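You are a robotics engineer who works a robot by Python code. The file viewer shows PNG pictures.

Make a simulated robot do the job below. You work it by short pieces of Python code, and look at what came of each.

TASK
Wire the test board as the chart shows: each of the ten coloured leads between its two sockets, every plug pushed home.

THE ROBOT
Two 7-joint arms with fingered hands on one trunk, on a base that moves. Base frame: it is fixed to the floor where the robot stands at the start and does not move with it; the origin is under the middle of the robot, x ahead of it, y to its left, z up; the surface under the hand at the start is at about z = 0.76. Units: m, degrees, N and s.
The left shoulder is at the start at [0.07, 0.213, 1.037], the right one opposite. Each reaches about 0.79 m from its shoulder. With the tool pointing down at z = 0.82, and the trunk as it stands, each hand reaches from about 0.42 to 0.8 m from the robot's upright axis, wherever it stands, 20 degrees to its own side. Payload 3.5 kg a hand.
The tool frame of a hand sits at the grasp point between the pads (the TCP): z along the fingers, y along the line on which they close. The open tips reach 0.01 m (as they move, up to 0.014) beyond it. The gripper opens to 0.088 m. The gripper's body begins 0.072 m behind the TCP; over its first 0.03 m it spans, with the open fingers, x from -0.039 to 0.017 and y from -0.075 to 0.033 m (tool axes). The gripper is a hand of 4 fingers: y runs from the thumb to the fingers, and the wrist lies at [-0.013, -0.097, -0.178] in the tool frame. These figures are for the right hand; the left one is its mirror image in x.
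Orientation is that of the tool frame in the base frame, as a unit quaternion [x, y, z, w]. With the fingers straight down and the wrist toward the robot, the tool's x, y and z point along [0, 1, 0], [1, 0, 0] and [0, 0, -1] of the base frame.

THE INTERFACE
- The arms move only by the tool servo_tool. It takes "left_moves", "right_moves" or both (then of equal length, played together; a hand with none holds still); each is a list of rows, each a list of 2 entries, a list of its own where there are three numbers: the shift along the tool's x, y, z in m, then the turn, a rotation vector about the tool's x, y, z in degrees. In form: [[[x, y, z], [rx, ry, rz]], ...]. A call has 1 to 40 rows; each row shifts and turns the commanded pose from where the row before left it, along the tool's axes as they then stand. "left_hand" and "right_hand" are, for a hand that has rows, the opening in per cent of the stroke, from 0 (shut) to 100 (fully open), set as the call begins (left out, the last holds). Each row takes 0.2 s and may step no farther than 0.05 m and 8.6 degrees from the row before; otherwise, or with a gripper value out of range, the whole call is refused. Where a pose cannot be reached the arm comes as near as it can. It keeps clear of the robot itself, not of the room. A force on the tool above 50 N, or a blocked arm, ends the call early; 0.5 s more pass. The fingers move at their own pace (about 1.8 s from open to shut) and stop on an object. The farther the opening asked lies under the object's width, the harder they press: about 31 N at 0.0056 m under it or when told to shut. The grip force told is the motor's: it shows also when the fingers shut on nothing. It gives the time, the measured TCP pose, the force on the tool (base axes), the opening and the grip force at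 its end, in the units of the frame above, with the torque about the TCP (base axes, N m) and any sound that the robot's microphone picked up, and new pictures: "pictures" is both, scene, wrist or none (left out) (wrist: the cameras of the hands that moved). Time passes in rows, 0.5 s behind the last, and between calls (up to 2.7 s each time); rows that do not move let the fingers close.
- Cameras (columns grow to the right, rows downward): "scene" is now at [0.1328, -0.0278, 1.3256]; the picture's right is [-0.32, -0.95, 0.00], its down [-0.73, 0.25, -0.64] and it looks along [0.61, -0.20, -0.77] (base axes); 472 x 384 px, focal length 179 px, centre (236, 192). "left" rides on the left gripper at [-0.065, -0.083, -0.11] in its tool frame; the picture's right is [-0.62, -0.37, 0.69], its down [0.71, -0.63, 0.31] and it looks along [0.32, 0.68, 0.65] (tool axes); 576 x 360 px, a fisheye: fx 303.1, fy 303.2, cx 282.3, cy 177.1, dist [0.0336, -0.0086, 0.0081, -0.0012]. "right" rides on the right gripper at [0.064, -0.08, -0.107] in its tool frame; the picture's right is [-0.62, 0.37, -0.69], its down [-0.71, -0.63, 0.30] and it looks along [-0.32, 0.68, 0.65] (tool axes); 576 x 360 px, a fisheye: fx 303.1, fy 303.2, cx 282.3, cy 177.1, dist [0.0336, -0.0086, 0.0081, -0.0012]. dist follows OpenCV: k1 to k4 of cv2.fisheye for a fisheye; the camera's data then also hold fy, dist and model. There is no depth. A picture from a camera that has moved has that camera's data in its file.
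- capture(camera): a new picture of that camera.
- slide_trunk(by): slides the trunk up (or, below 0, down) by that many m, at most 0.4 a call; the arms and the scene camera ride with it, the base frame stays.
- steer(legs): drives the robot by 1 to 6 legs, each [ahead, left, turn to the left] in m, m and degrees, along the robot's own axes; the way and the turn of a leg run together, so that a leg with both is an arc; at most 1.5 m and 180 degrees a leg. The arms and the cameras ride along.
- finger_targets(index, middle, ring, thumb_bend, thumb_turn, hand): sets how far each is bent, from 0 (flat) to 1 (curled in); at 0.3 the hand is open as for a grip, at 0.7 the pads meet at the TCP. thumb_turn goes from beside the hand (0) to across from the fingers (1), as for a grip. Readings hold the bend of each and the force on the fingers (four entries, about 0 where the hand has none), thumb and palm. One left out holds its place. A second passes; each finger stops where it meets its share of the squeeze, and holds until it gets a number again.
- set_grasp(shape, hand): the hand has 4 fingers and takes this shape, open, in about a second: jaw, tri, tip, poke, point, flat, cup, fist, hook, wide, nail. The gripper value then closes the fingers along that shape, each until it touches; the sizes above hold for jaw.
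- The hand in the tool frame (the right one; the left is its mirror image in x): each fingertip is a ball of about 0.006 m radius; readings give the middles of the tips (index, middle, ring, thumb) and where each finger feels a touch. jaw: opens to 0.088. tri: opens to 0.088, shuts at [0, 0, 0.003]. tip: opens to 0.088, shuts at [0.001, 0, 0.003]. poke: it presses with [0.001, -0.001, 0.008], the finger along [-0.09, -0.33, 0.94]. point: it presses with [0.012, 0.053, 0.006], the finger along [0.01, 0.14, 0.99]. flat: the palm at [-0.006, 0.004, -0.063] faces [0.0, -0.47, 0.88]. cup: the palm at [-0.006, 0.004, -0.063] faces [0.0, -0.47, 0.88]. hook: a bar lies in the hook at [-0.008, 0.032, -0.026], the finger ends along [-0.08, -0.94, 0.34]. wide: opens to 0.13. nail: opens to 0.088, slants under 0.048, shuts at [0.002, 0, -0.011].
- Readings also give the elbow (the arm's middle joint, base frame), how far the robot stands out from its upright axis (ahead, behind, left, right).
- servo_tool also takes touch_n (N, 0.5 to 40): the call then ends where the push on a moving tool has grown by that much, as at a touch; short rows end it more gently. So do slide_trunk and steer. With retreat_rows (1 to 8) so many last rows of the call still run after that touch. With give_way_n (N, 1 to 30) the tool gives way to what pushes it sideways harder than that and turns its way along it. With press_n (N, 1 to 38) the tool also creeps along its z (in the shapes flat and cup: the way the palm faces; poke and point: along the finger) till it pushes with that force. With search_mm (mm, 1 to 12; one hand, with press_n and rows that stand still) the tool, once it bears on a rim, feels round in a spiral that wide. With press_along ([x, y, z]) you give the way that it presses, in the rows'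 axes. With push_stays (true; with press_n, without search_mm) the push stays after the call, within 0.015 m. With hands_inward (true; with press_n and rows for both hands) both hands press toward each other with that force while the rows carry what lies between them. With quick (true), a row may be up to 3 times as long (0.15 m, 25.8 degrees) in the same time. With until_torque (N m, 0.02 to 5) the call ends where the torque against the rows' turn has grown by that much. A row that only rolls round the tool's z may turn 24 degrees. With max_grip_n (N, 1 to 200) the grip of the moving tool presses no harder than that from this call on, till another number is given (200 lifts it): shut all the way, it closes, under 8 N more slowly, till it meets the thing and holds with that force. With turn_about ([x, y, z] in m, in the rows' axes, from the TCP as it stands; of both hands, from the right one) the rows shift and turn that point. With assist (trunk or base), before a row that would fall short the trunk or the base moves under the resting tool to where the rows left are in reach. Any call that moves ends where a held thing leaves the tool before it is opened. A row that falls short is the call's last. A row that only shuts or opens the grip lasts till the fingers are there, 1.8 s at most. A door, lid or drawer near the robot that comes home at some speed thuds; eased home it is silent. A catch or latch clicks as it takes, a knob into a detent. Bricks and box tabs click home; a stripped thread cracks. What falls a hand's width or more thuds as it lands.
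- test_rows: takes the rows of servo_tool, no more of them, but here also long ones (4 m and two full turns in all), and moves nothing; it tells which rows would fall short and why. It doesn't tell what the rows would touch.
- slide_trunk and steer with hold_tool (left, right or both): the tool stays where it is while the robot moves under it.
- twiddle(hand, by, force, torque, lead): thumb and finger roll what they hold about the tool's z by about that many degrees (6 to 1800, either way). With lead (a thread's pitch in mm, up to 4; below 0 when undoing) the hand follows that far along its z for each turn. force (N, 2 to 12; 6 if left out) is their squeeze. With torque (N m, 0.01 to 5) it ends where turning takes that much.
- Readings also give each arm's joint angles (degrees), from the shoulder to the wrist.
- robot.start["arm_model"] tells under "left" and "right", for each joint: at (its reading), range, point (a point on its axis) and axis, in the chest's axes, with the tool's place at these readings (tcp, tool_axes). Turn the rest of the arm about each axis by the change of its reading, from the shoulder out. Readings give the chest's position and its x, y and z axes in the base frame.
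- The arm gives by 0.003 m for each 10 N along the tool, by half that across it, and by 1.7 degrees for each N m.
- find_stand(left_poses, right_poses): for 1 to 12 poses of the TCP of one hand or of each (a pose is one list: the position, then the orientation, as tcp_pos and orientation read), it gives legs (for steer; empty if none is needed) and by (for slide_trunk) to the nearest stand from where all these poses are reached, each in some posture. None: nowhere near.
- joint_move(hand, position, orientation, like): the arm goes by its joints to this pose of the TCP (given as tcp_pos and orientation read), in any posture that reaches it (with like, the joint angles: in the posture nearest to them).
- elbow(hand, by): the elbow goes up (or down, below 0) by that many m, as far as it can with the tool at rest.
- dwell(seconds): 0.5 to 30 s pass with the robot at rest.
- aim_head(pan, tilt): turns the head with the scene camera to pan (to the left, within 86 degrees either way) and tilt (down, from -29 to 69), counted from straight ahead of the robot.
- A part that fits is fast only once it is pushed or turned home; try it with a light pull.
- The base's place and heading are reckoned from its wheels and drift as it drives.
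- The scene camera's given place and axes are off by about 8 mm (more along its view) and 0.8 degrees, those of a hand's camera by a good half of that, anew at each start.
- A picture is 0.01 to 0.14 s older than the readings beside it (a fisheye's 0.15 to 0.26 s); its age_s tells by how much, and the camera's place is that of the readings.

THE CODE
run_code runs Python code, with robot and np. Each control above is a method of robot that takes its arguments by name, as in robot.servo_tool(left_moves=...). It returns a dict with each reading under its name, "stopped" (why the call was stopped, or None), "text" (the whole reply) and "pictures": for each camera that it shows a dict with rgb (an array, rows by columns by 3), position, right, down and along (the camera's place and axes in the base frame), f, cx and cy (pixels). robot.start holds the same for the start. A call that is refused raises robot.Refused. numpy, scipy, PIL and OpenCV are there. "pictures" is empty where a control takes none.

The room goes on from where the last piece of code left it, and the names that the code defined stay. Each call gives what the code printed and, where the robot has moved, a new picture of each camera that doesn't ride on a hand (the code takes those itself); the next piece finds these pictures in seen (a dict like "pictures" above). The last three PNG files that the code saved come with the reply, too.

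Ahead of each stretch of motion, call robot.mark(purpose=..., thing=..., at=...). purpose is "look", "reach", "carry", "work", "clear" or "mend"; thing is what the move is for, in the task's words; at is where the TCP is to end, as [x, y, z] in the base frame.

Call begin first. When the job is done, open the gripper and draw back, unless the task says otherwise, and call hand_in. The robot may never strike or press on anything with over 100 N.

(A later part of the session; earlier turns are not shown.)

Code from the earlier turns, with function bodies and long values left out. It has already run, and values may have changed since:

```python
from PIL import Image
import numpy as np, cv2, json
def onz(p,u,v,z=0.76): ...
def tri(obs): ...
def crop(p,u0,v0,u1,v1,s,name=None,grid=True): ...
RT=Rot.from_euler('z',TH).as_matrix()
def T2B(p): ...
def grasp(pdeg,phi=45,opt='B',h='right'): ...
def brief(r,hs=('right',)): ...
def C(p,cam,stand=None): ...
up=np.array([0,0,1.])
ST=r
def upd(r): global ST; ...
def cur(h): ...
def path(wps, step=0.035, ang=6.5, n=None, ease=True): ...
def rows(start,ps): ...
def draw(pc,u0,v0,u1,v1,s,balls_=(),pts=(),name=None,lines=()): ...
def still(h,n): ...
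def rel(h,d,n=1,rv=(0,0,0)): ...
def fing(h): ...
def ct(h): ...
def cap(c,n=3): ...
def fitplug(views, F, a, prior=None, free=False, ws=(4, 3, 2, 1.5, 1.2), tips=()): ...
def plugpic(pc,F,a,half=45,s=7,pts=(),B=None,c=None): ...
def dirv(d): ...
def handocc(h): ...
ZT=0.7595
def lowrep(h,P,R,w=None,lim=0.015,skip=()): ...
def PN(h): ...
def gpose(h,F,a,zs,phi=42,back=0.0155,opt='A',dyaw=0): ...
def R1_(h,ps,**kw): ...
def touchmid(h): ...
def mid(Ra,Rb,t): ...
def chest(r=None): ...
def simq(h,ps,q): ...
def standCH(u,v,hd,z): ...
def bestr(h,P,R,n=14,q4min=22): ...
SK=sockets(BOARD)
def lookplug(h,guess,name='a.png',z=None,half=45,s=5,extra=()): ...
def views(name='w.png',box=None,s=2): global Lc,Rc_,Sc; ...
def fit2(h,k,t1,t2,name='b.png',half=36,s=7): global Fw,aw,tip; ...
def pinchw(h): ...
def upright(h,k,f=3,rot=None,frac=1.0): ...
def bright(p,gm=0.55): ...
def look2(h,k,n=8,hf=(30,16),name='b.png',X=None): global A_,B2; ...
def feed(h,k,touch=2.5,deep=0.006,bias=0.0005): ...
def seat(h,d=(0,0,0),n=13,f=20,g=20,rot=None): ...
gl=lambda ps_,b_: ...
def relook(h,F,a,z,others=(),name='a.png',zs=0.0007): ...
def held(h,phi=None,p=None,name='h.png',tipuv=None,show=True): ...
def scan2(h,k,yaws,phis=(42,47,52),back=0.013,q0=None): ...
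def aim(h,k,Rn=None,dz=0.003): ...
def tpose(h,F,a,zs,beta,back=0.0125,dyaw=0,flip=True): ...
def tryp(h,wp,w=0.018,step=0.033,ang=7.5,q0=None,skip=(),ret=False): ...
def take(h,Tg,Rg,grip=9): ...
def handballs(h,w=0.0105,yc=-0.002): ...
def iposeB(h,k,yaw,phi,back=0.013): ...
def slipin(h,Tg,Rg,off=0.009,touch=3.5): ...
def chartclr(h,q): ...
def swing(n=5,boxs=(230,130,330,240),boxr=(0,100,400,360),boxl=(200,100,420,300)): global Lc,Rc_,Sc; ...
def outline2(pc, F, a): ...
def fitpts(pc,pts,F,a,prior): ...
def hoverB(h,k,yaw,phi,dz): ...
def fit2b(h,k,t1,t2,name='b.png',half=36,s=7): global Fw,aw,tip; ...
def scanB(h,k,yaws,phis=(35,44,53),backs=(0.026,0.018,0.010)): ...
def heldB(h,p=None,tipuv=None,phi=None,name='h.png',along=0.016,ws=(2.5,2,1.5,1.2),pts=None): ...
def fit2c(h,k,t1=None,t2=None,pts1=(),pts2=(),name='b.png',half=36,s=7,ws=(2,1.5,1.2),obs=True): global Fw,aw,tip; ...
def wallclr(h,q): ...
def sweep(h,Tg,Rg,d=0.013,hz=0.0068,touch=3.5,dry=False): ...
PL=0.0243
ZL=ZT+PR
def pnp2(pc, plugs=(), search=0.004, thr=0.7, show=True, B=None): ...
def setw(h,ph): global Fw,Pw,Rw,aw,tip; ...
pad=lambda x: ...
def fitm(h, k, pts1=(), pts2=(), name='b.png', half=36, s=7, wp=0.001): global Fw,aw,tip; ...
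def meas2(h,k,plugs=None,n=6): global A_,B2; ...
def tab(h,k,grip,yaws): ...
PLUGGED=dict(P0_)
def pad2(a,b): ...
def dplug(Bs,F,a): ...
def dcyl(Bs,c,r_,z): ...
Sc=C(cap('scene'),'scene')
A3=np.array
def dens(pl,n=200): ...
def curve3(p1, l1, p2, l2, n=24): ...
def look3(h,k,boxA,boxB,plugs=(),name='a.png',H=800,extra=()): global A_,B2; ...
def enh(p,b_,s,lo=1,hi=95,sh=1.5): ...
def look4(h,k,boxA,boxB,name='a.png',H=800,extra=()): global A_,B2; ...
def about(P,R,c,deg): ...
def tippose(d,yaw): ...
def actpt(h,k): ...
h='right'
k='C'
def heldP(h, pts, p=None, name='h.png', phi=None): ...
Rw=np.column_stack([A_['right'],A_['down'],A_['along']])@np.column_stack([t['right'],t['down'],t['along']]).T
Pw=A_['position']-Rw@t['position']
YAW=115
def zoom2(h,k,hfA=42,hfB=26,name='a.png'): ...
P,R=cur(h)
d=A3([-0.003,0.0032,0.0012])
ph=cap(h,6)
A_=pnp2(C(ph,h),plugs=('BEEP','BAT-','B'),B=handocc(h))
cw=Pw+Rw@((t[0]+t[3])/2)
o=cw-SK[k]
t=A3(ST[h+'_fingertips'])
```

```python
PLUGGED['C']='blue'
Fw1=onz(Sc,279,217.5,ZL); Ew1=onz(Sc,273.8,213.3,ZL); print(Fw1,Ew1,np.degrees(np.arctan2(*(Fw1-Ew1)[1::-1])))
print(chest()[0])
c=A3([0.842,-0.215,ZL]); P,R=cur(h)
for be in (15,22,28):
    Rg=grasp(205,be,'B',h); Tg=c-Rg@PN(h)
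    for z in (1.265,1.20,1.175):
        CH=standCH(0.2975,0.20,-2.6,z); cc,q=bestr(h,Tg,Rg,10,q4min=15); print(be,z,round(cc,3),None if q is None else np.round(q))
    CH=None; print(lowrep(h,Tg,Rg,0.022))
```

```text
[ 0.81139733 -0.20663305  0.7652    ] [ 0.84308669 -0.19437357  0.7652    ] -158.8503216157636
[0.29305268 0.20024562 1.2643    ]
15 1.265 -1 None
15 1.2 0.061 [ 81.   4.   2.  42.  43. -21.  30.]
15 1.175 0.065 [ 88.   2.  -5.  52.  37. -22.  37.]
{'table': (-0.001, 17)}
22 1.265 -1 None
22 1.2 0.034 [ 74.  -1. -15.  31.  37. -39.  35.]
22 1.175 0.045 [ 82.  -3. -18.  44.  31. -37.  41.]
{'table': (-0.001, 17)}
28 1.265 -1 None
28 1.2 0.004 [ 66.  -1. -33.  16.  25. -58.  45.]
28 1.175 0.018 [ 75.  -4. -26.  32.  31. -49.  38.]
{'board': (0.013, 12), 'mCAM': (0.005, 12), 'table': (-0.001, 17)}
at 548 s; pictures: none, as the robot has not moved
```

```python
Rg=grasp(203,20,'B',h); Pg=A3([0.826,-0.201,ZL])-Rg@PN(h)+0.125*up; P,R=cur(h)
P1=P+A3([-0.001,-0.003,0.012])
via=[(P1+A3([0.002,-0.005,0.03]),R),(A3([0.80,-0.03,0.885]),mid(R,Rg,0.25)),(A3([0.815,-0.13,0.895]),mid(R,Rg,0.7))]
ps,Q=tryp(h,[(P1,R)]+via+[(Pg,Rg)],ret=True)
for q in Q[::3]: print(np.round(q))
print(robot.test_rows(right_moves=rows(cur(h),ps))['text'][:200])
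CH=standCH(0.2975,0.20,-2.6,1.175); Q2,W_,bad=simq(h,[(Pg-0.001*z*up,Rg) for z in (90,100,112,125)],Q[-1]); print(np.round(Q2[-1]),W_,bad); CH=None
```

```text
17 rows {'chart': 0.06} {'BEEP': 0.012, 'C': 0.004} end [84. 12. 41. 39. 74.  1.  2.] lim [ 70.  35.  95.  37.  10.  90. 118.] dq 14 
[ 71.  37.  52.  69. -11. -25. -54.]
[ 88.  47.  48.  88.   5.  -7. -47.]
[ 96.  48.  46.  93.  22.   7. -33.]
[100.  41.  47.  91.  42.  16. -14.]
[97. 30. 47. 78. 60. 14.  1.]
[87. 16. 42. 48. 72.  4.  4.]
every row is in reach
right fingertips at the last pose, as now bent (base frame): [[0.74, -0.431, 0.876], [0.743, -0.427, 0.915], [0.733, -0.426, 0.928], [0.74, -0.425, 0.878]]
[78. 10. 39. 31. 71. -1.  1.] {'chart': 0.03, 'sheet': 0.389, 'rwall': 0.189, 'bwall': 0.093} 0.00010349859438491977
at 548 s; pictures: scene
```

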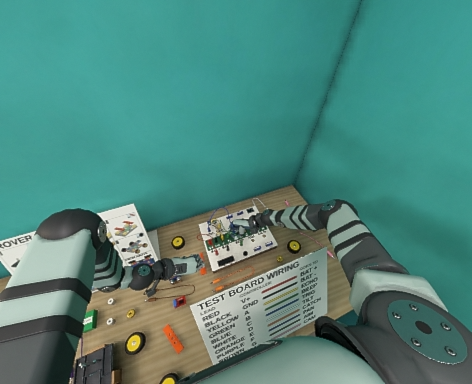

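```python
robot.mark(purpose='clear',thing='let go of the seated blue plug',at=list(T2B(P+A3([0.002,-0.008,0.042]))))
Fv=RT.T@A3(ST[h+'_contact_force']); r=R1_(h,rel(h,0.00042*Fv[2]*up+0.00015*A3([Fv[0],Fv[1],0]),2)); fing(h)
P,R=cur(h); P1=P+A3([0,0,0.009])
via=[(P1+A3([0.006,-0.012,0.014]),R),(P1+A3([0.012,-0.028,0.038]),R),(A3([0.805,-0.04,0.885]),mid(R,Rg,0.28)),(A3([0.815,-0.13,0.898]),mid(R,Rg,0.7))]
ps=[(P+0.003*up,R),(P+0.006*up,R),(P1,R)]+path([(P1,R)]+via+[(Pg+0.01*up,Rg)],step=0.025)
robot.mark(purpose='reach',thing='white plug',at=list(T2B(Pg-0.125*up)))
r=R1_(h,ps,right_hand=25)
views('a.png',box=(190,190,310,275))
```

```text
t 548.9 stopped None base [0.3425, 0.1114, -18.5] chest [0.3422, 0.1118, 1.2643]
right T [0.7856 0.0564 0.7944] F [-2.5, 7.4, 5.6] w 0.0001 gf 29.9 q [66.8, 34.8, 52.5, 64.4, -12.6, -25.8, -53.8] elbT [ 0.575 -0.175  1.149]
  err right [  0.8  -1.9 -10.4] [ 0.   1.1 -0.3]
right ff [0.0, 0.0, 4.2, 0.0, 0.0, 0.0] tips [0.0054, 0.0011, -0.0104] [0.0036, -0.0054, -0.0113] ['right_touch: [-, -, [-0.0278, 0.0136, -0.0261], -]']
t 554.1 stopped None base [0.3423, 0.1115, -18.5] chest [0.345, 0.1098, 1.2629]
right T [ 0.8222 -0.2078  0.889 ] F [0.0, -0.3, -0.4] w 0.0229 gf 0.0 q [88.6, 14.6, 38.4, 47.0, 74.1, 0.0, 5.8] elbT [ 0.644 -0.084  1.237]
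  err right [ 0.7 -2.7 -1.8] [ 0.4  0.6 -0.4]
at 554 s; pictures: scene, a.png
```

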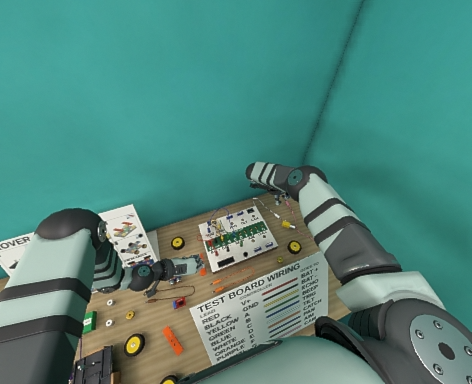

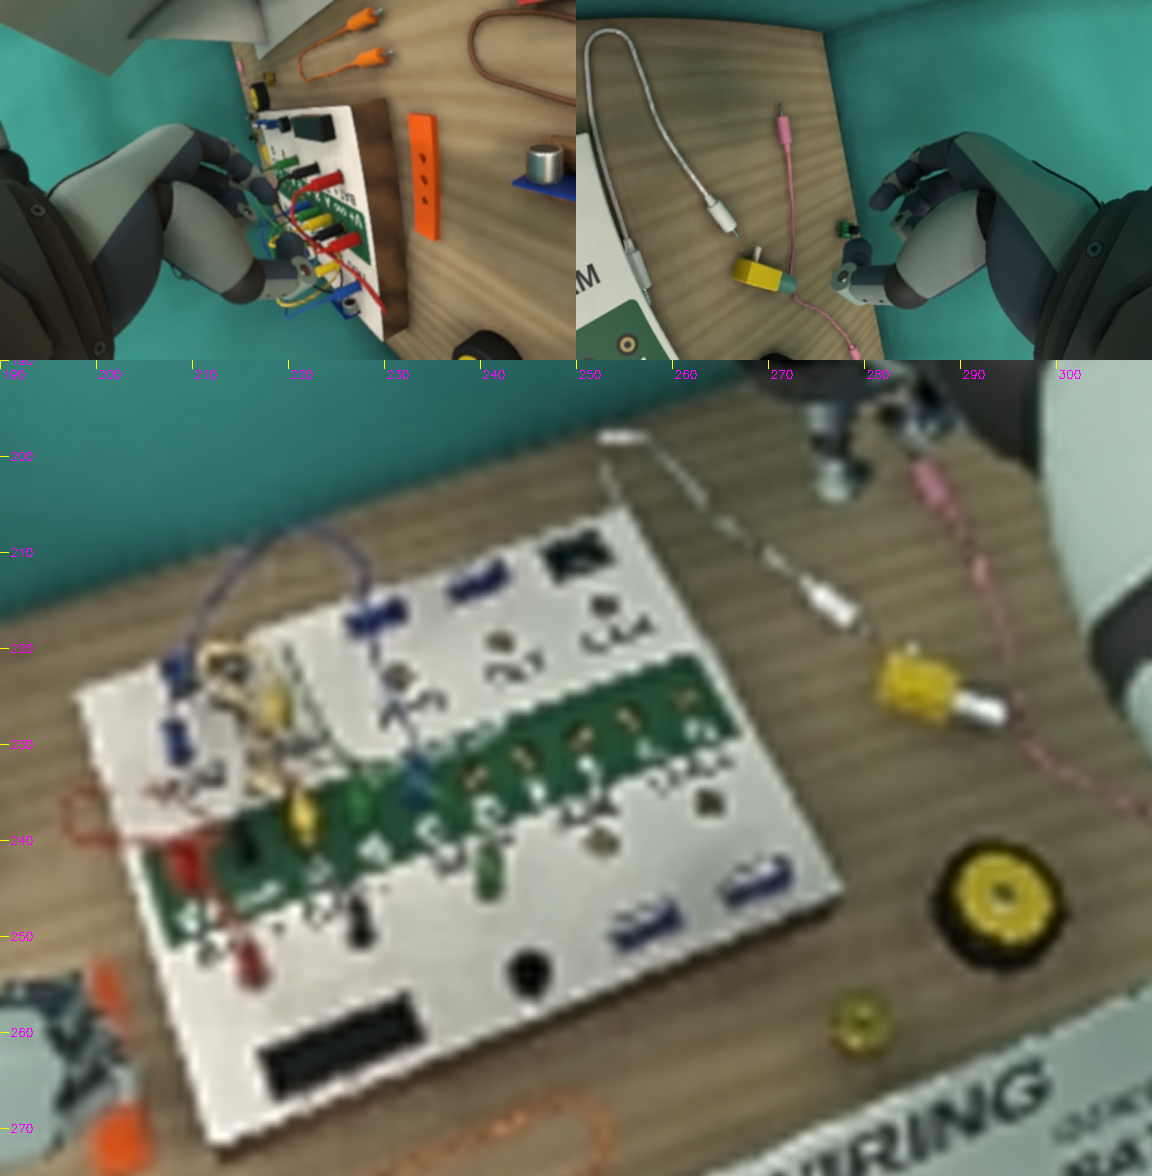

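```python
import time
h='right'
views('w.png',box=(200,110,400,260))
out,pcW0=lookplug('right',[(A3([0.811,-0.207,ZL]),dirv(201))],name='a.png',half=40,s=6)
print(cur('right')[0],ST['chest position'],ST['right_joint angles'])
```

```text
[ 0.8117 -0.2114  0.7652] yaw -158.6 [(21, 20)]
[ 0.82218584 -0.20780496  0.889     ] [0.345, 0.1098, 1.2629] [88.6, 14.6, 38.4, 47.0, 74.1, 0.0, 5.8]
at 554 s; pictures: w.png, a.png
```

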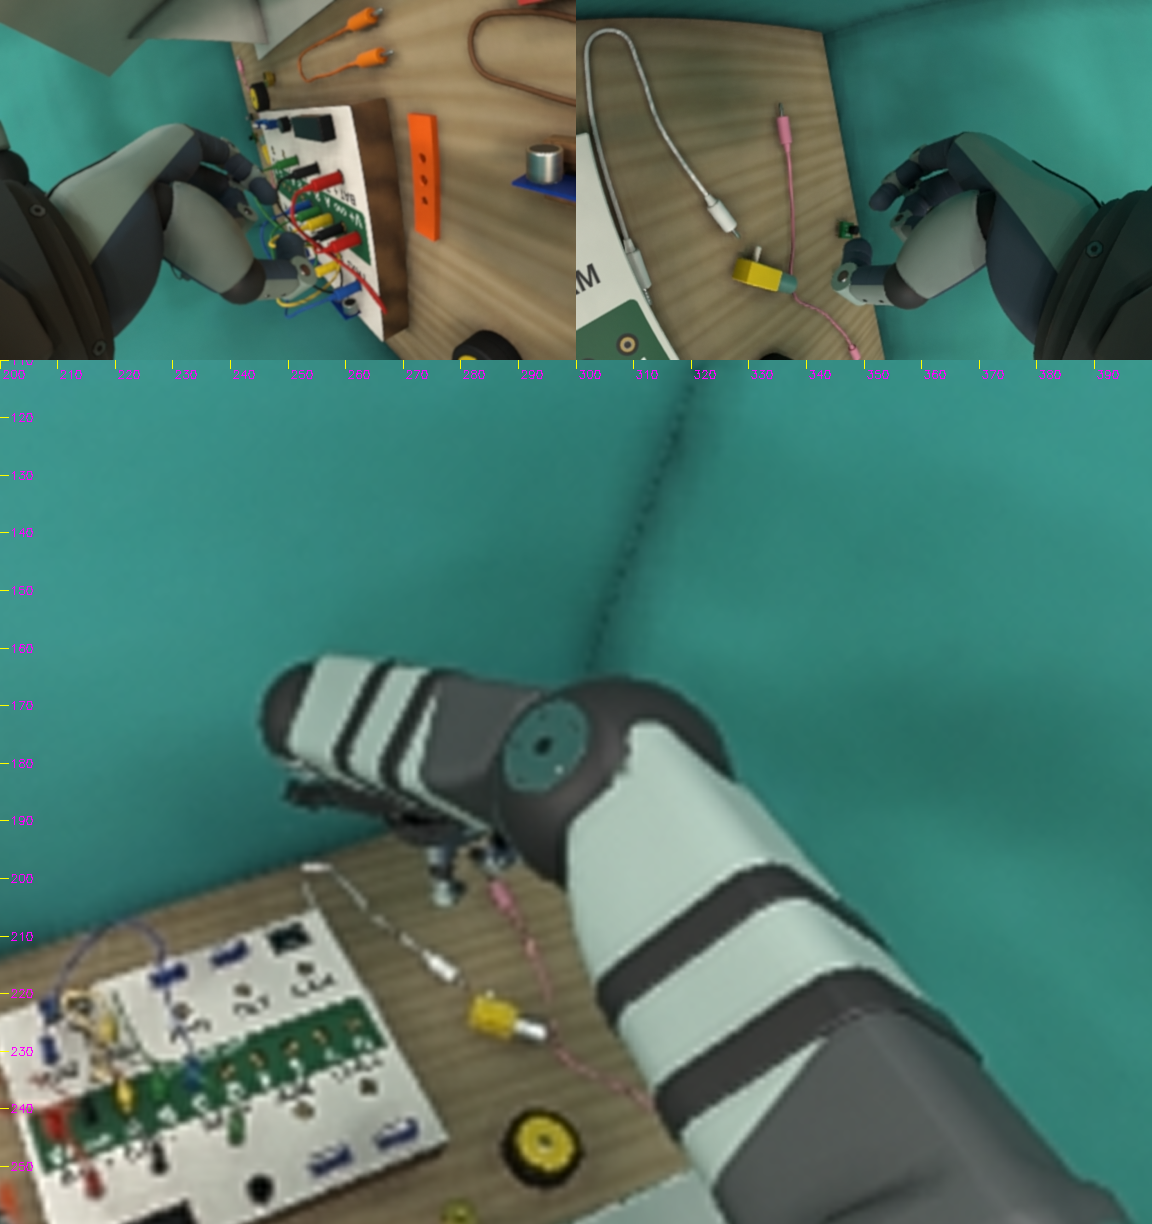

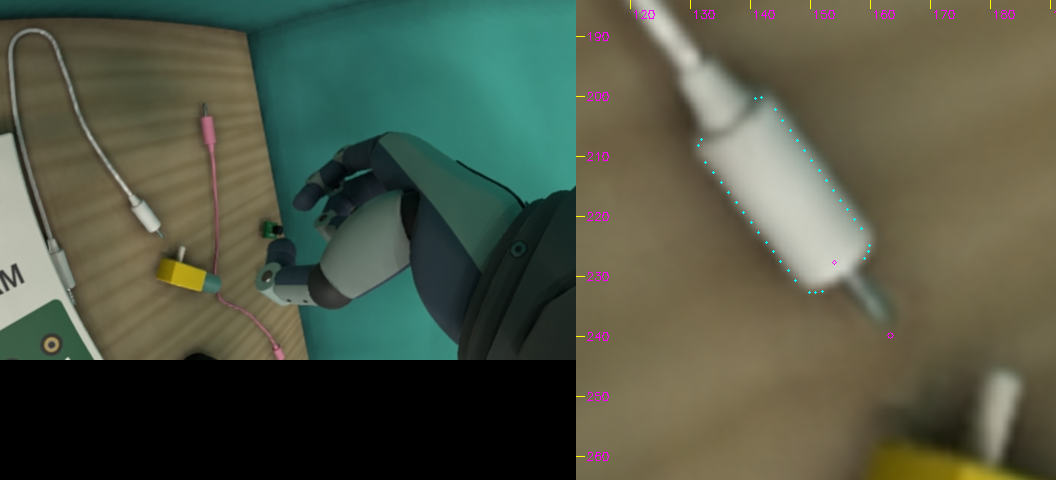

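```python
F,a=out[0]; Tg,Rg=gpose(h,F,a,ZT,phi=20,opt='B'); print(Tg); P,R=cur(h); print(P-Tg)
print(lowrep(h,Tg,Rg,0.022,lim=0.02), lowrep(h,P-0.1*up,R,0.022,lim=0.02))
Cc,Rc=chest(); print(Cc)
for dz in (-0.08,-0.09,-0.10):
    CH=(Cc+dz*up,Rc)
    ps=path([(P+dz*up,R),(Tg+0.012*up,Rg),(Tg-0.004*up,Rg)],step=0.006)
    Q,W,bad=simq(h,ps,ST['right_joint angles']); print(dz,W,bad,np.round(Q[-1]),chartclr(h,Q[-1]))
    Q,W,bad=simq('left',[cur('left')],ST['left_joint angles']); print('  L',W,bad,np.round(Q[-1]))
CH=None
```

```text
[ 0.82152657 -0.20973887  0.75630376]
[0.00065927 0.00193391 0.13269624]
{'mCAM': (0.019, 12), 'table': (-0.001, 17)} {}
[0.30172003 0.20011513 1.2629    ]
-0.08 {'chart': 0.027, 'sheet': 0.389, 'rwall': 0.184, 'bwall': 0.09} 0.0001938910532240101 [76.  8. 33. 26. 69. -7.  3.] (0.027, 4, array([ 0.581, -0.044,  1.105,  0.062]))
  L {'chart': 0.099, 'sheet': 0.151, 'rwall': 0.631, 'bwall': 0.255} 0.00017638076234046402 [ 111.   -7.  -14.  116.  -71.   16. -144.]
-0.09 {'chart': 0.029, 'sheet': 0.391, 'rwall': 0.184, 'bwall': 0.09} 0.0001799669313483407 [78.  9. 35. 31. 70. -4.  4.] (0.029, 4, array([ 0.584, -0.051,  1.107,  0.062]))
  L {'chart': 0.099, 'sheet': 0.151, 'rwall': 0.631, 'bwall': 0.255} 1.889632580155769e-06 [ 112.   -7.  -14.  118.  -71.   15. -144.]
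-0.1 {'chart': 0.03, 'sheet': 0.392, 'rwall': 0.184, 'bwall': 0.09} 0.00018802595896198217 [81. 11. 36. 36. 71. -3.  5.] (0.03, 4, array([ 0.586, -0.056,  1.107,  0.062]))
  L {'chart': 0.099, 'sheet': 0.151, 'rwall': 0.631, 'bwall': 0.255} 3.015272915673782e-06 [ 114.   -7.  -15.  119.  -71.   15. -143.]
at 554 s; pictures: none, as the robot has not moved
```

```python
robot.mark(purpose='reach',thing='white plug',at=list(T2B(Tg)))
r=upd(robot.slide_trunk(by=-0.095,hold_tool='left')); brief(r,('right','left'))
out,pcW1=lookplug('right',[(F,a)],name='a.png',half=50,s=5)
print(chartclr(h,ST['right_joint angles']))
```

```text
t 556.2 stopped None base [0.3423, 0.1115, -18.5] chest [0.3433, 0.1093, 1.1685]
right T [ 0.8236 -0.2088  0.7954] F [-0.3, 0.4, 0.8] w 0.0229 gf 0.0 q [88.1, 15.2, 40.7, 46.3, 75.1, 1.8, 4.5] elbT [ 0.644 -0.087  1.138]
left T [0.7212 0.2261 0.8688] F [0.4, -0.4, -0.8] w 0.0223 gf 0.0 q [113.7, -7.0, -14.5, 118.7, -71.5, 14.8, -144.2] elbT [0.653 0.363 1.264]
[ 0.8188 -0.2037  0.7733] yaw -157.9 [(31, 31)]
(0.063, 3, array([ 0.529, -0.059,  1.15 ,  0.064]))
at 556 s; pictures: scene, a.png
```

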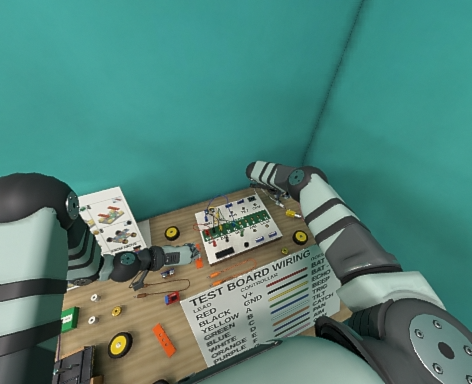

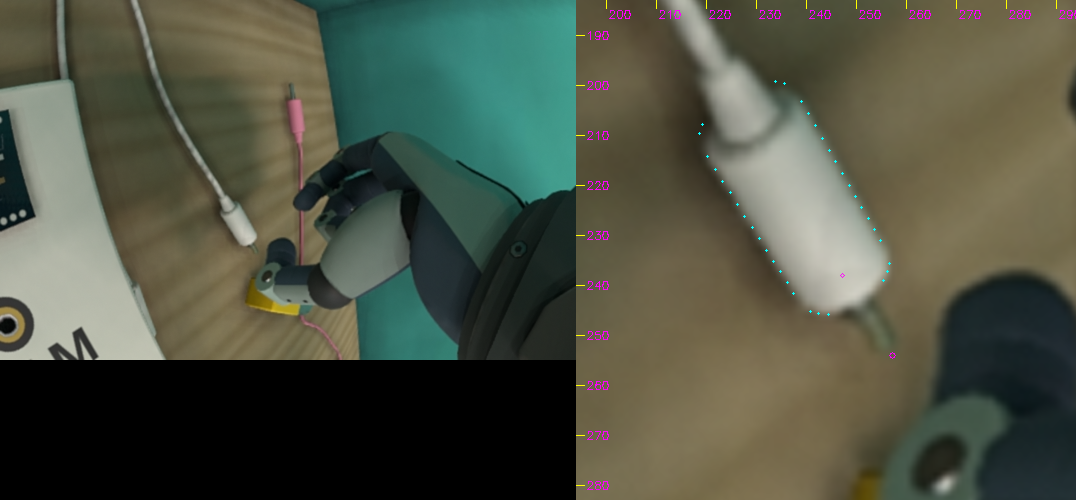

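```python
F1,a1,q=fitplug([(pcW1,handocc(h)),(pcW0,None)],F,a,free=True,ws=(8,6,4,3,2,1.5,1.2)); print(np.round(F1,4),np.round(a1,3),np.degrees(np.arctan2(a1[1],a1[0])),q)
for nm,p0,p1 in (('tip',(162.5,237.5),(256.5,252)),('boot',(131,195.5),(222,196))):
    print(nm,tri([(pcW0,*p0),(pcW1,*p1)]),onz(pcW1,*p1,z=ZL),onz(pcW0,*p0,z=ZL))
Image.fromarray(np.hstack([plugpic(pcW0,F1,a1,40,6)[:479],plugpic(pcW1,F1,a1,48,5)[:479]])).save('a.png')
print(np.round(pcW1['position'],3))
```

```text
r,L [0.00596594 0.02645416]
[ 0.8136 -0.2093  0.7695] [-0.929 -0.37   0.012] -158.27073148500668 [(29, 29), (34, 32)]
tip (array([ 0.80231821, -0.215132  ,  0.76789755]), [array([ 0.1, -0.8]), array([-0.1,  1. ])]) [ 0.8007923  -0.21874022  0.7652    ] [ 0.80064806 -0.21651926  0.7652    ]
boot (array([ 0.84415905, -0.19979329,  0.76524813]), [array([ 0. , -1.4]), array([0. , 1.9])]) [ 0.84510737 -0.20016673  0.7652    ] [ 0.84318461 -0.19949165  0.7652    ]
[ 0.887 -0.084  0.877]
at 556 s; pictures: a.png
```

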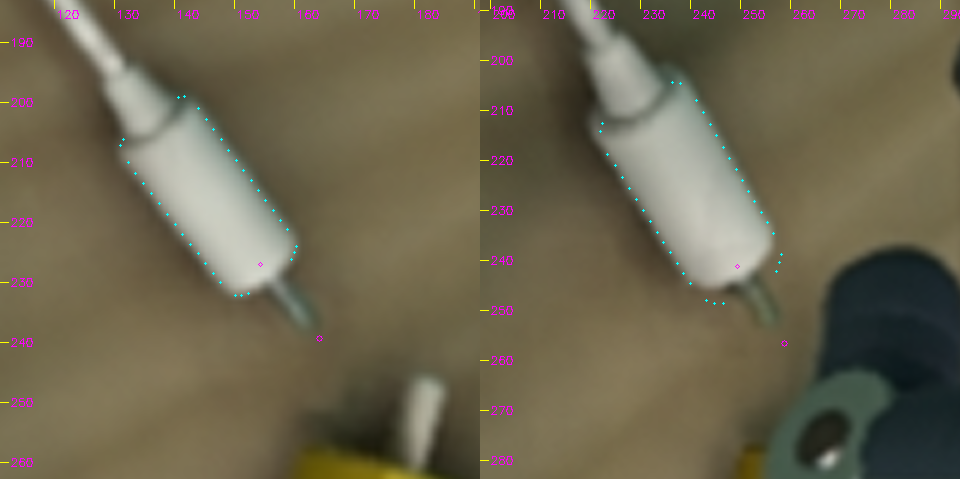

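```python
F=A3([0.8143,-0.2120,ZL]); a=dirv(202.3); Tg,Rg=gpose(h,F,a,ZT,phi=20,opt='B'); print(Tg,Tg-cur(h)[0])
ok=take(h,Tg,Rg,grip=8)
p=cap(h); Image.fromarray(np.hstack([p['rgb'],crop(p,230,150,350,270,3)])).save('a.png'); print(chartclr(h,ST['right_joint angles']))
```

```text
[ 0.8240694  -0.21015495  0.75630376] [ 0.0004695  -0.00140108 -0.03909624]
t 558.6 stopped stopped in row 9 (right hand): the force on the tool changed by as much as was asked; the commanded pose now lies on the row's line, as far along as the tool got base [0.3423, 0.1115, -18.5] chest [0.343, 0.1096, 1.1685]
right T [ 0.8237 -0.2097  0.7575] F [-1.2, -1.5, 1.5] w 0.0237 gf 0.1 q [81.4, 11.8, 38.5, 37.4, 71.1, 0.1, 3.9] elbT [ 0.636 -0.072  1.104]
  err right [-0.4  0.5  9.2] [ 0.2 -0.1  0.2]
touch z of pinch 0.7669 vs plan 0.7657
right ff [1.5, 0.0, 0.0, 0.0, 0.0, 0.1] tips [0.0022, 0.0172, -0.0097] [0.0017, -0.0181, -0.0104] ['right_touch: [[0.0051, 0.0142, -0.0041], -, -, -]']
t 561.3 stopped None base [0.3423, 0.1115, -18.5] chest [0.3429, 0.1098, 1.1686]
right T [ 0.822  -0.2091  0.7575] F [-0.7, -0.4, 4.2] w 0.008 gf 7.8 q [81.4, 12.0, 38.5, 37.6, 71.0, 0.3, 4.0] elbT [ 0.636 -0.072  1.104]
  err right [-1.6  0.6  0. ] [-0.1 -0.2  0. ]
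right ff [8.5, 0.0, 0.0, 0.0, 6.4, 0.0] tips [0.0035, 0.0072, -0.0108] [0.002, -0.0127, -0.012] ['right_touch: [[0.0029, 0.0037, -0.0069], -, -, [0.003, -0.008, -0.0117]]']
(0.037, 4, array([ 0.583, -0.061,  1.116,  0.062]))
at 561 s; pictures: scene, a.png
```

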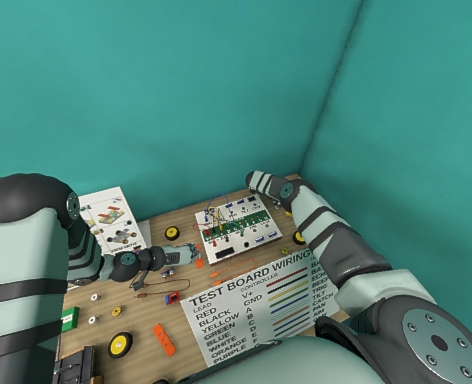

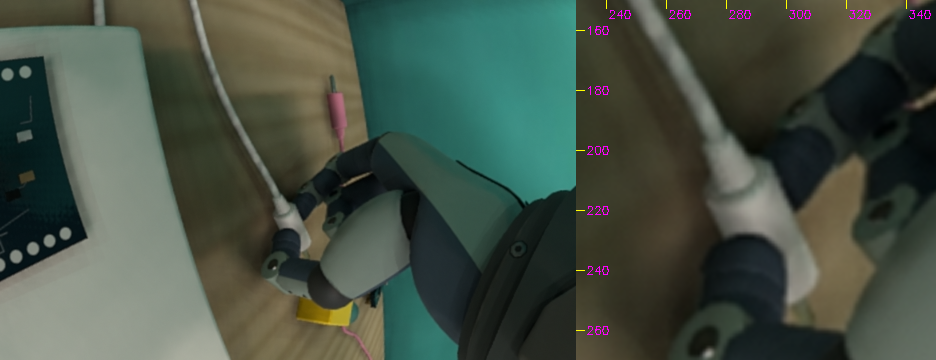

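```python
robot.mark(purpose='carry',thing='white plug to socket D',at=list(T2B(SK['D']+0.01*up)))
r=R1_(h,rel(h,0.018*up,3)); fing(h)
if ST['right_grip_width']>0.005:
    r=upd(robot.slide_trunk(by=0.095,hold_tool='left')); brief(r,('right','left')); fing(h)
    heldB(h,phi=20)
    views('w.png',box=(200,110,400,260))
```

```text
t 562.3 stopped None base [0.3423, 0.1115, -18.5] chest [0.3433, 0.1093, 1.1685]
right T [ 0.8217 -0.2087  0.7753] F [0.5, 0.6, 0.0] w 0.0077 gf 3.3 q [85.1, 14.0, 39.6, 43.3, 72.8, 1.7, 5.3] elbT [ 0.642 -0.084  1.121]
  err right [-0.3  0.4 -0.2] [ 0.1  0.  -0. ]
right ff [2.9, 0.0, 0.0, 0.0, 2.9, 0.0] tips [0.0035, 0.0072, -0.0108] [0.0013, -0.0138, -0.0125] ['right_touch: [[0.0027, 0.0049, -0.0101], -, -, [0.0017, -0.0073, -0.0118]]']
t 564.4 stopped None base [0.3423, 0.1115, -18.5] chest [0.344, 0.1091, 1.2652]
right T [ 0.8233 -0.2097  0.8696] F [-0.1, 0.7, -0.6] w 0.0077 gf 3.2 q [84.7, 14.1, 40.4, 42.8, 73.0, 2.3, 4.8] elbT [ 0.639 -0.083  1.215]
left T [0.7218 0.2253 0.8685] F [-0.4, -0.2, 0.4] w 0.0223 gf 0.0 q [95.2, -4.2, -12.2, 102.9, -68.7, 18.5, -145.8] elbT [0.67  0.378 1.264]
right ff [2.9, 0.1, 0.0, 0.1, 3.0, 0.0] tips [0.0035, 0.0072, -0.0108] [0.0013, -0.0138, -0.0125] ['right_touch: [[0.0035, 0.0041, -0.0109], -, -, [0.0019, -0.0071, -0.0112]]']
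phiB 20.5 skew 4.0 off 0.6 along 16.0 [(12, 12)]
at 565 s; pictures: scene, h.png, w.png
```

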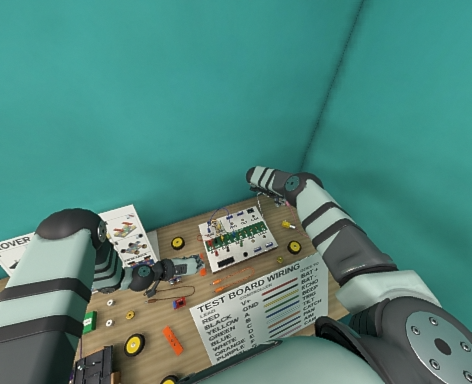

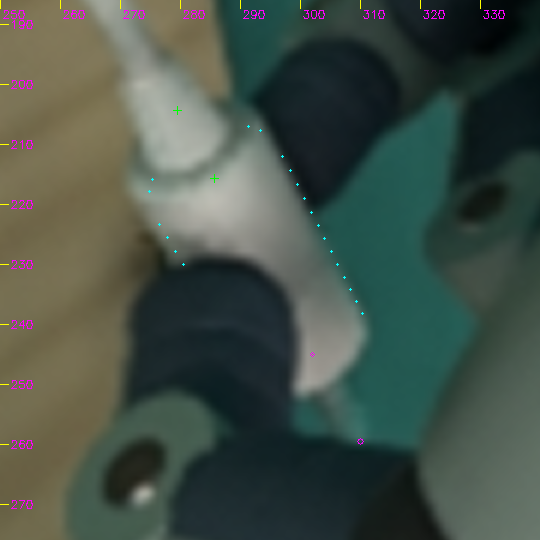

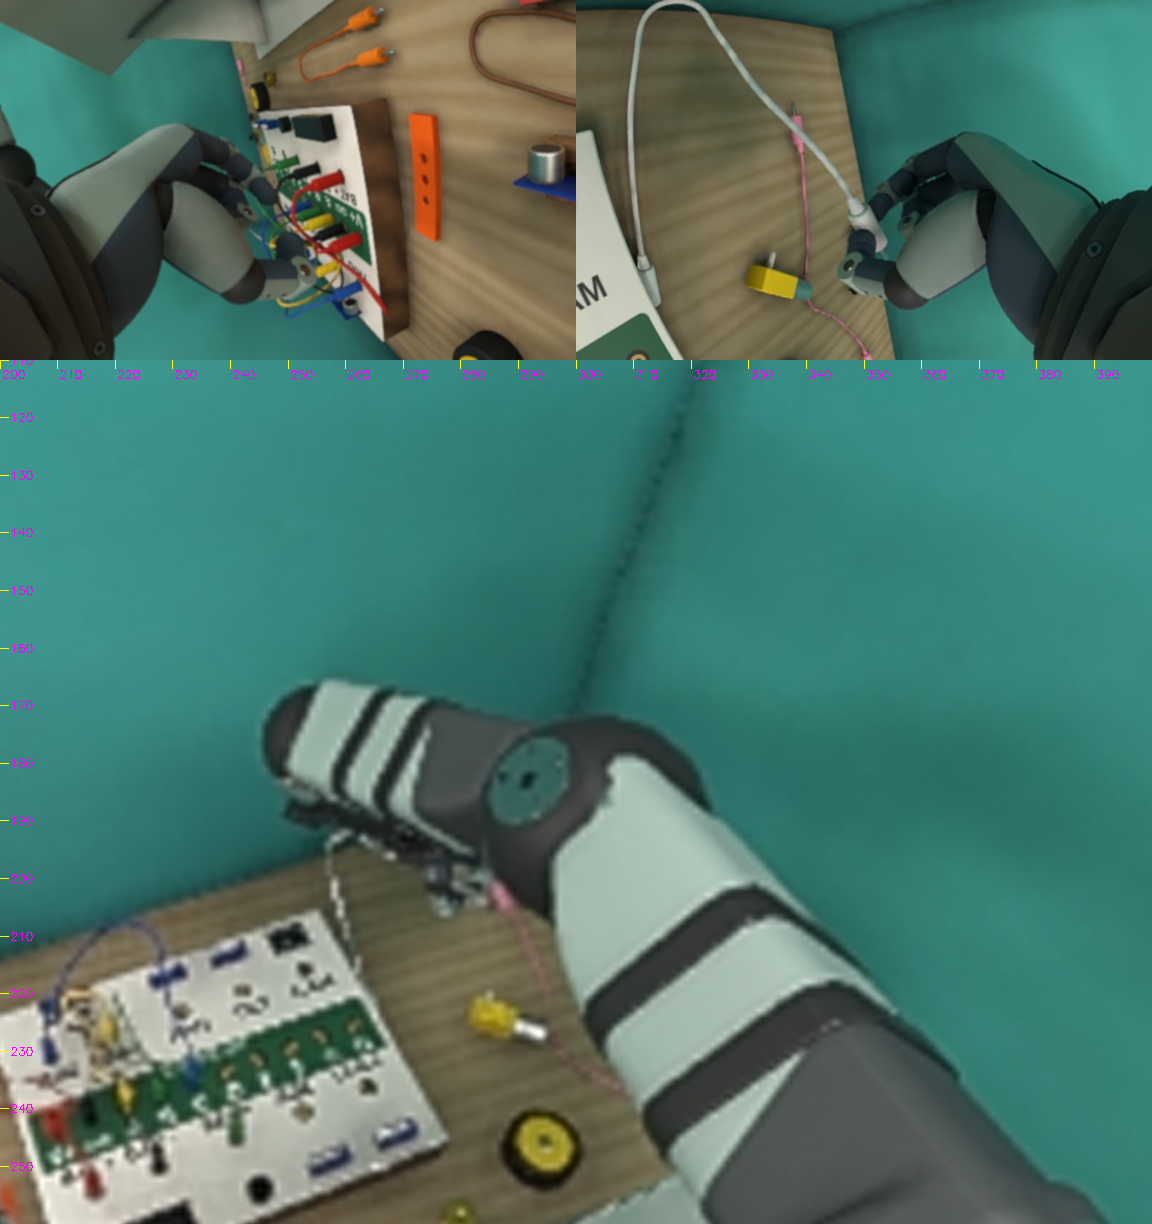

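```python
P,R=cur(h)
for tgt,Rt in (((0.82,-0.16,1.15),grasp(270,45,'B')),((0.82,-0.16,1.15),grasp(255,40,'B')),((0.82,-0.16,1.15),grasp(270,30,'B')),((0.82,-0.16,1.15),grasp(280,20,'B'))):
    wp=[(P,R),(A3([0.815,-0.205,1.04]),mid(R,Rt,0.55)),(A3(tgt),Rt)]
    ps=tryp(h,wp,step=0.025)
    print(robot.test_rows(right_moves=rows(cur(h),ps))['text'][:300])
```

```text
13 rows {} {} end [135.  28.  41. 109.  76.  23. -37.] lim [ 35.  38. 106.  35.   6.  92. 135.] dq 10 
every row is in reach
right fingertips at the last pose, as now bent (base frame): [[0.754, -0.37, 1.156], [0.749, -0.349, 1.188], [0.745, -0.354, 1.203], [0.734, -0.364, 1.157]]
13 rows {} {} end [131.  24.  44.  98.  83.  14. -28.] lim [ 39.  38. 103.  45.   1. 100. 144.] dq 9 
every row is in reach
right fingertips at the last pose, as now bent (base frame): [[0.756, -0.373, 1.157], [0.754, -0.354, 1.191], [0.749, -0.359, 1.204], [0.738, -0.362, 1.158]]
13 rows {} {} end [139.  40.  43. 108.  68.  16. -44.] lim [ 31.  39. 104.  36.  10.  95. 128.] dq 11 
every row is in reach
right fingertips at the last pose, as now bent (base frame): [[0.754, -0.371, 1.158], [0.746, -0.359, 1.194], [0.741, -0.367, 1.207], [0.733, -0.366, 1.16]]
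13 rows {} {} end [142.  51.  42. 108.  57.   9. -59.] lim [ 28.  40. 105.  36.  11.  95. 113.] dq 13 
every row is in reach
right fingertips at the last pose, as now bent (base frame): [[0.752, -0.371, 1.159], [0.741, -0.367, 1.197], [0.738, -0.378, 1.207], [0.731, -0.37, 1.161]]
at 565 s; pictures: scene
```

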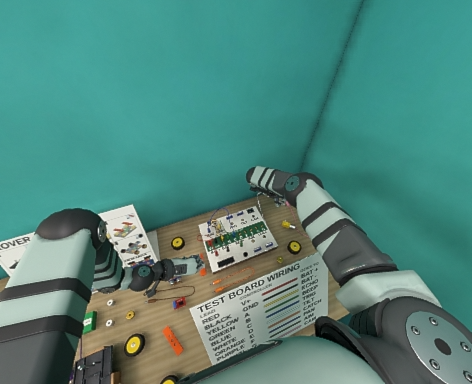

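```python
Rt=grasp(270,30,'B'); wp=[(P,R),(A3([0.815,-0.205,1.05]),mid(R,Rt,0.55)),(A3([0.82,-0.165,1.15]),Rt)]
ps=tryp(h,wp,step=0.022,ang=6); ps+=[ps[-1]]*2
r=R1_(h,ps,right_hand=0,max_grip_n=11); fing(h)
swing(boxs=(200,110,340,250),boxr=(0,0,400,360),boxl=(150,60,420,330))
```

```text
15 rows {} {} end [139.  40.  43. 108.  68.  17. -45.] lim [ 31.  39. 104.  36.   9.  95. 127.] dq 10 
t 568.6 stopped None base [0.3423, 0.1115, -18.5] chest [0.3432, 0.1082, 1.2637]
right T [ 0.8189 -0.1639  1.1507] F [-0.3, -0.5, -0.2] w 0.0066 gf 4.6 q [144.7, 34.1, 33.0, 109.6, 60.6, 12.6, -40.3] elbT [ 0.517 -0.176  1.456]
  err right [-1.1  1.1  0.7] [-0.3 -0.  -0.4]
right ff [4.0, 0.1, 0.0, 0.0, 4.2, 0.0] tips [0.0033, 0.0074, -0.0108] [0.0029, -0.0127, -0.0109] ['right_touch: [[0.0037, 0.0046, -0.0097], -, -, [0.003, -0.0077, -0.0098]]']
at 570 s; pictures: scene, a.png
```

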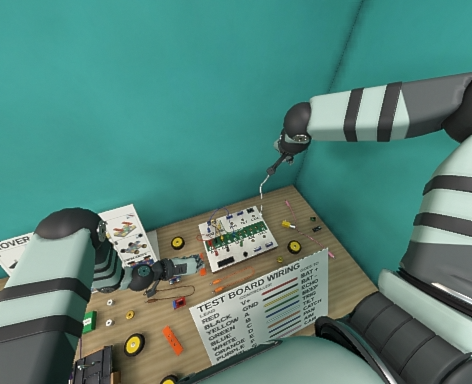

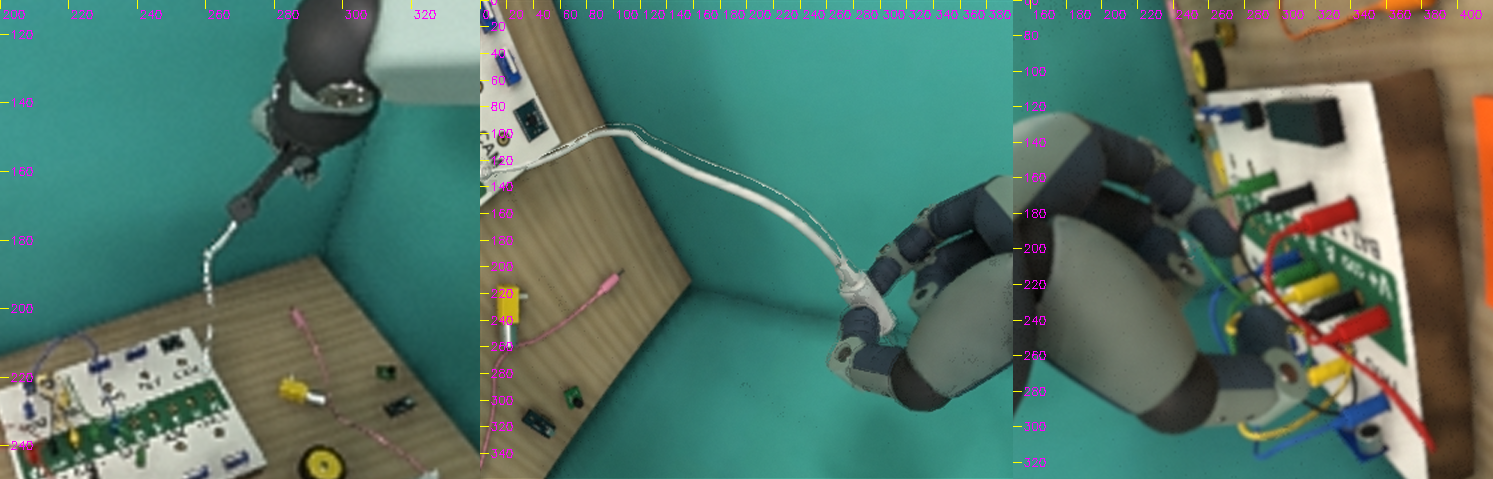

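```python
Sc=C(cap('scene',6),'scene'); Rc_=C(cap('right',6),'right')
Image.fromarray(np.hstack([enh(Sc,(235,190,285,240),14)[:699],enh(Rc_,(0,90,70,160),10)[:699]])).save('a.png')
```

```text
at 570 s; pictures: a.png
```

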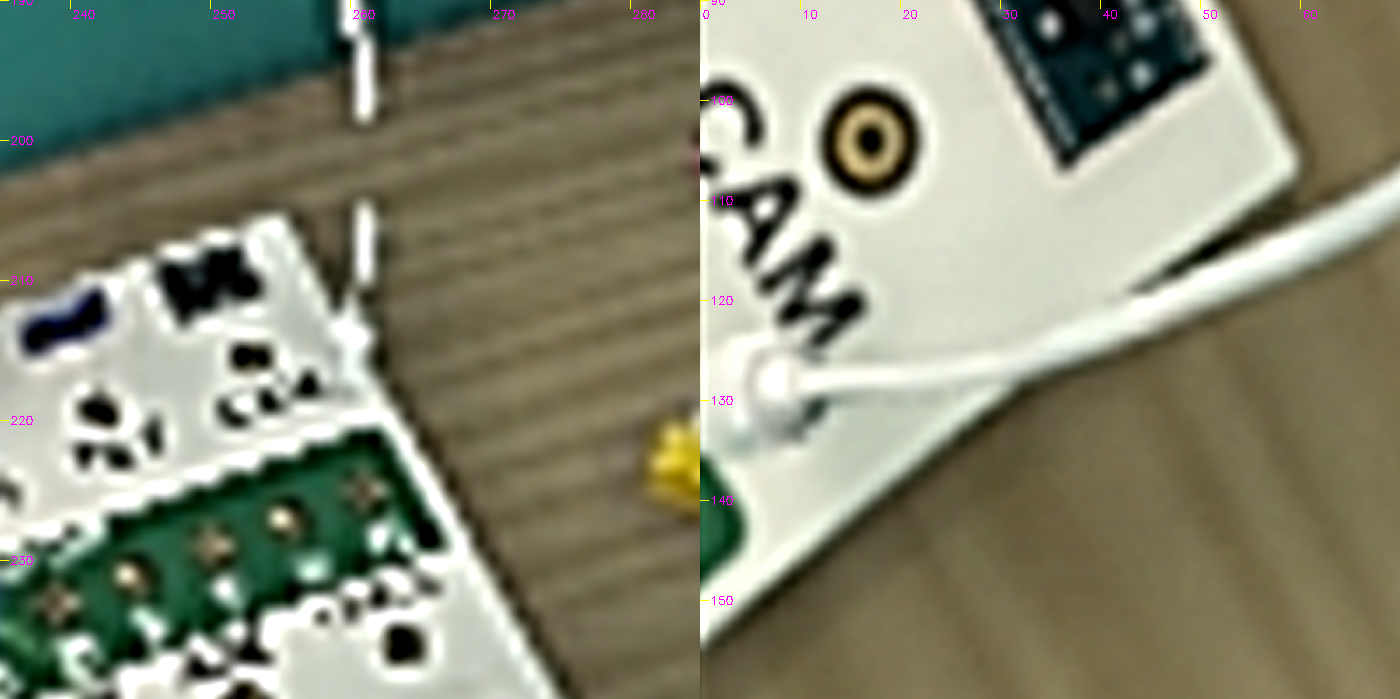

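```python
print('rear',tri([(Sc,260,213.5),(Rc_,8,128.5)]))
print('body',tri([(Sc,259.8,216),(Rc_,6,130)]))
print('bend',tri([(Sc,260.5,184),(Rc_,100,99)]))
print(Sc['position'],Rc_['position'])
Lc=C(cap('left',4),'left'); X=tri([(Sc,260,213.5),(Rc_,8,128.5)])[0]
draw(Lc,200,140,330,300,6,pts=[X,X-0.03*up,SK['C'],SK['D']],name='a.png');
```

```text
rear (array([ 0.81013387, -0.09059041,  0.8675763 ]), [array([0.1, 0. ]), array([ 0.1, -0.6])])
body (array([ 0.8138124 , -0.0945262 ,  0.83907501]), [array([0.1, 0. ]), array([ 0. , -0.4])])
bend (array([ 0.82656272, -0.08196497,  1.04768145]), [array([0.6, 0.4]), array([ 2. , -4.1])])
[0.4421025  0.16871506 1.54412656] [ 0.72903    -0.04391742  1.2132355 ]
at 570 s; pictures: a.png
```

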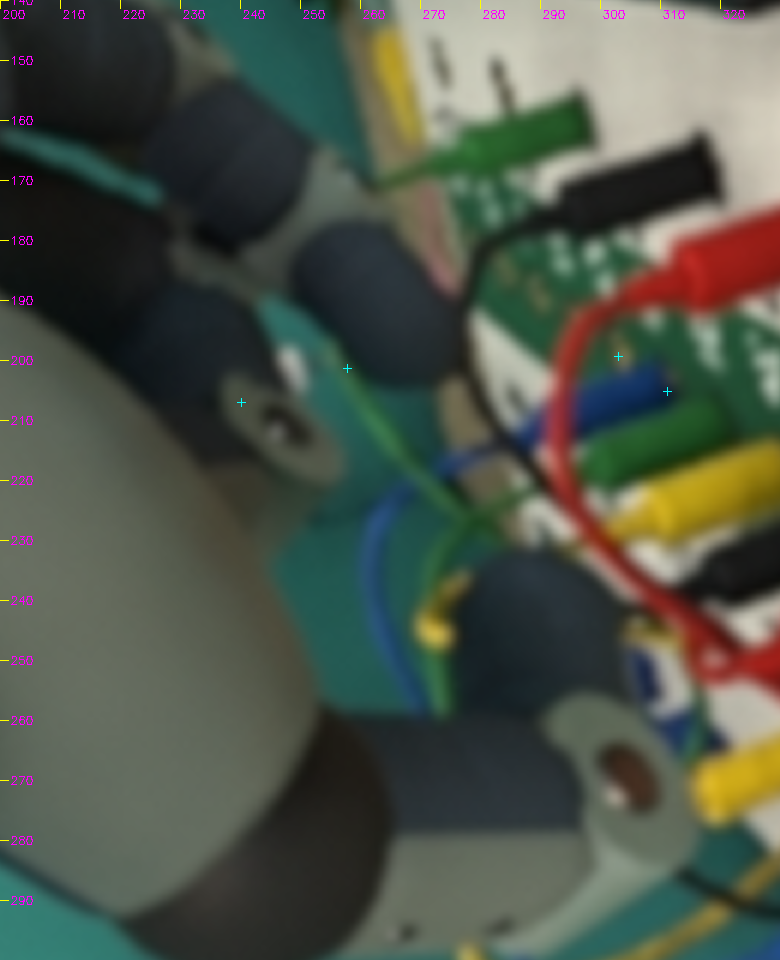

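```python
P,R=cur(h); 
wp=[(P,R),(A3([0.830,-0.147,1.118]),R),(A3([0.833,-0.132,1.07]),grasp(270,24,'B')),(A3([0.832,-0.118,1.01]),grasp(272,10,'B')),(A3([0.825,-0.10,0.95]),grasp(275,-8,'B'))]
ps=tryp(h,wp,step=0.016,ang=6); t=robot.test_rows(right_moves=rows(cur(h),ps))['text']; print(t[:100])
if t.startswith('every'):
    r=R1_(h,ps); fing(h); views('w.png',box=(190,150,310,260))
```

```text
15 rows {} {} end [113.  51.  34. 101.  17.  10. -51.] lim [ 27.  54. 113.  35.  24.  96. 121.] dq 5 
every row is in reach
right fingertips at the last pose, as now bent (base frame): [[0.774, -0.321, 
t 573.5 stopped None base [0.3423, 0.1115, -18.5] chest [0.3433, 0.1078, 1.2634]
right T [ 0.8236 -0.0983  0.9516] F [-0.5, -0.2, 0.3] w 0.0065 gf 5.2 q [114.6, 51.3, 32.3, 101.7, 16.3, 10.1, -50.6] elbT [ 0.534 -0.242  1.323]
  err right [-1.4  1.7  1.6] [-0.1 -0.2  0.1]
right ff [4.2, 0.1, 0.0, 0.0, 4.1, 0.0] tips [0.0028, 0.0085, -0.0097] [0.0014, -0.0121, -0.011] ['right_touch: [[0.0031, 0.0047, -0.009], -, -, [0.0024, -0.0081, -0.0096]]']
at 575 s; pictures: scene, w.png
```

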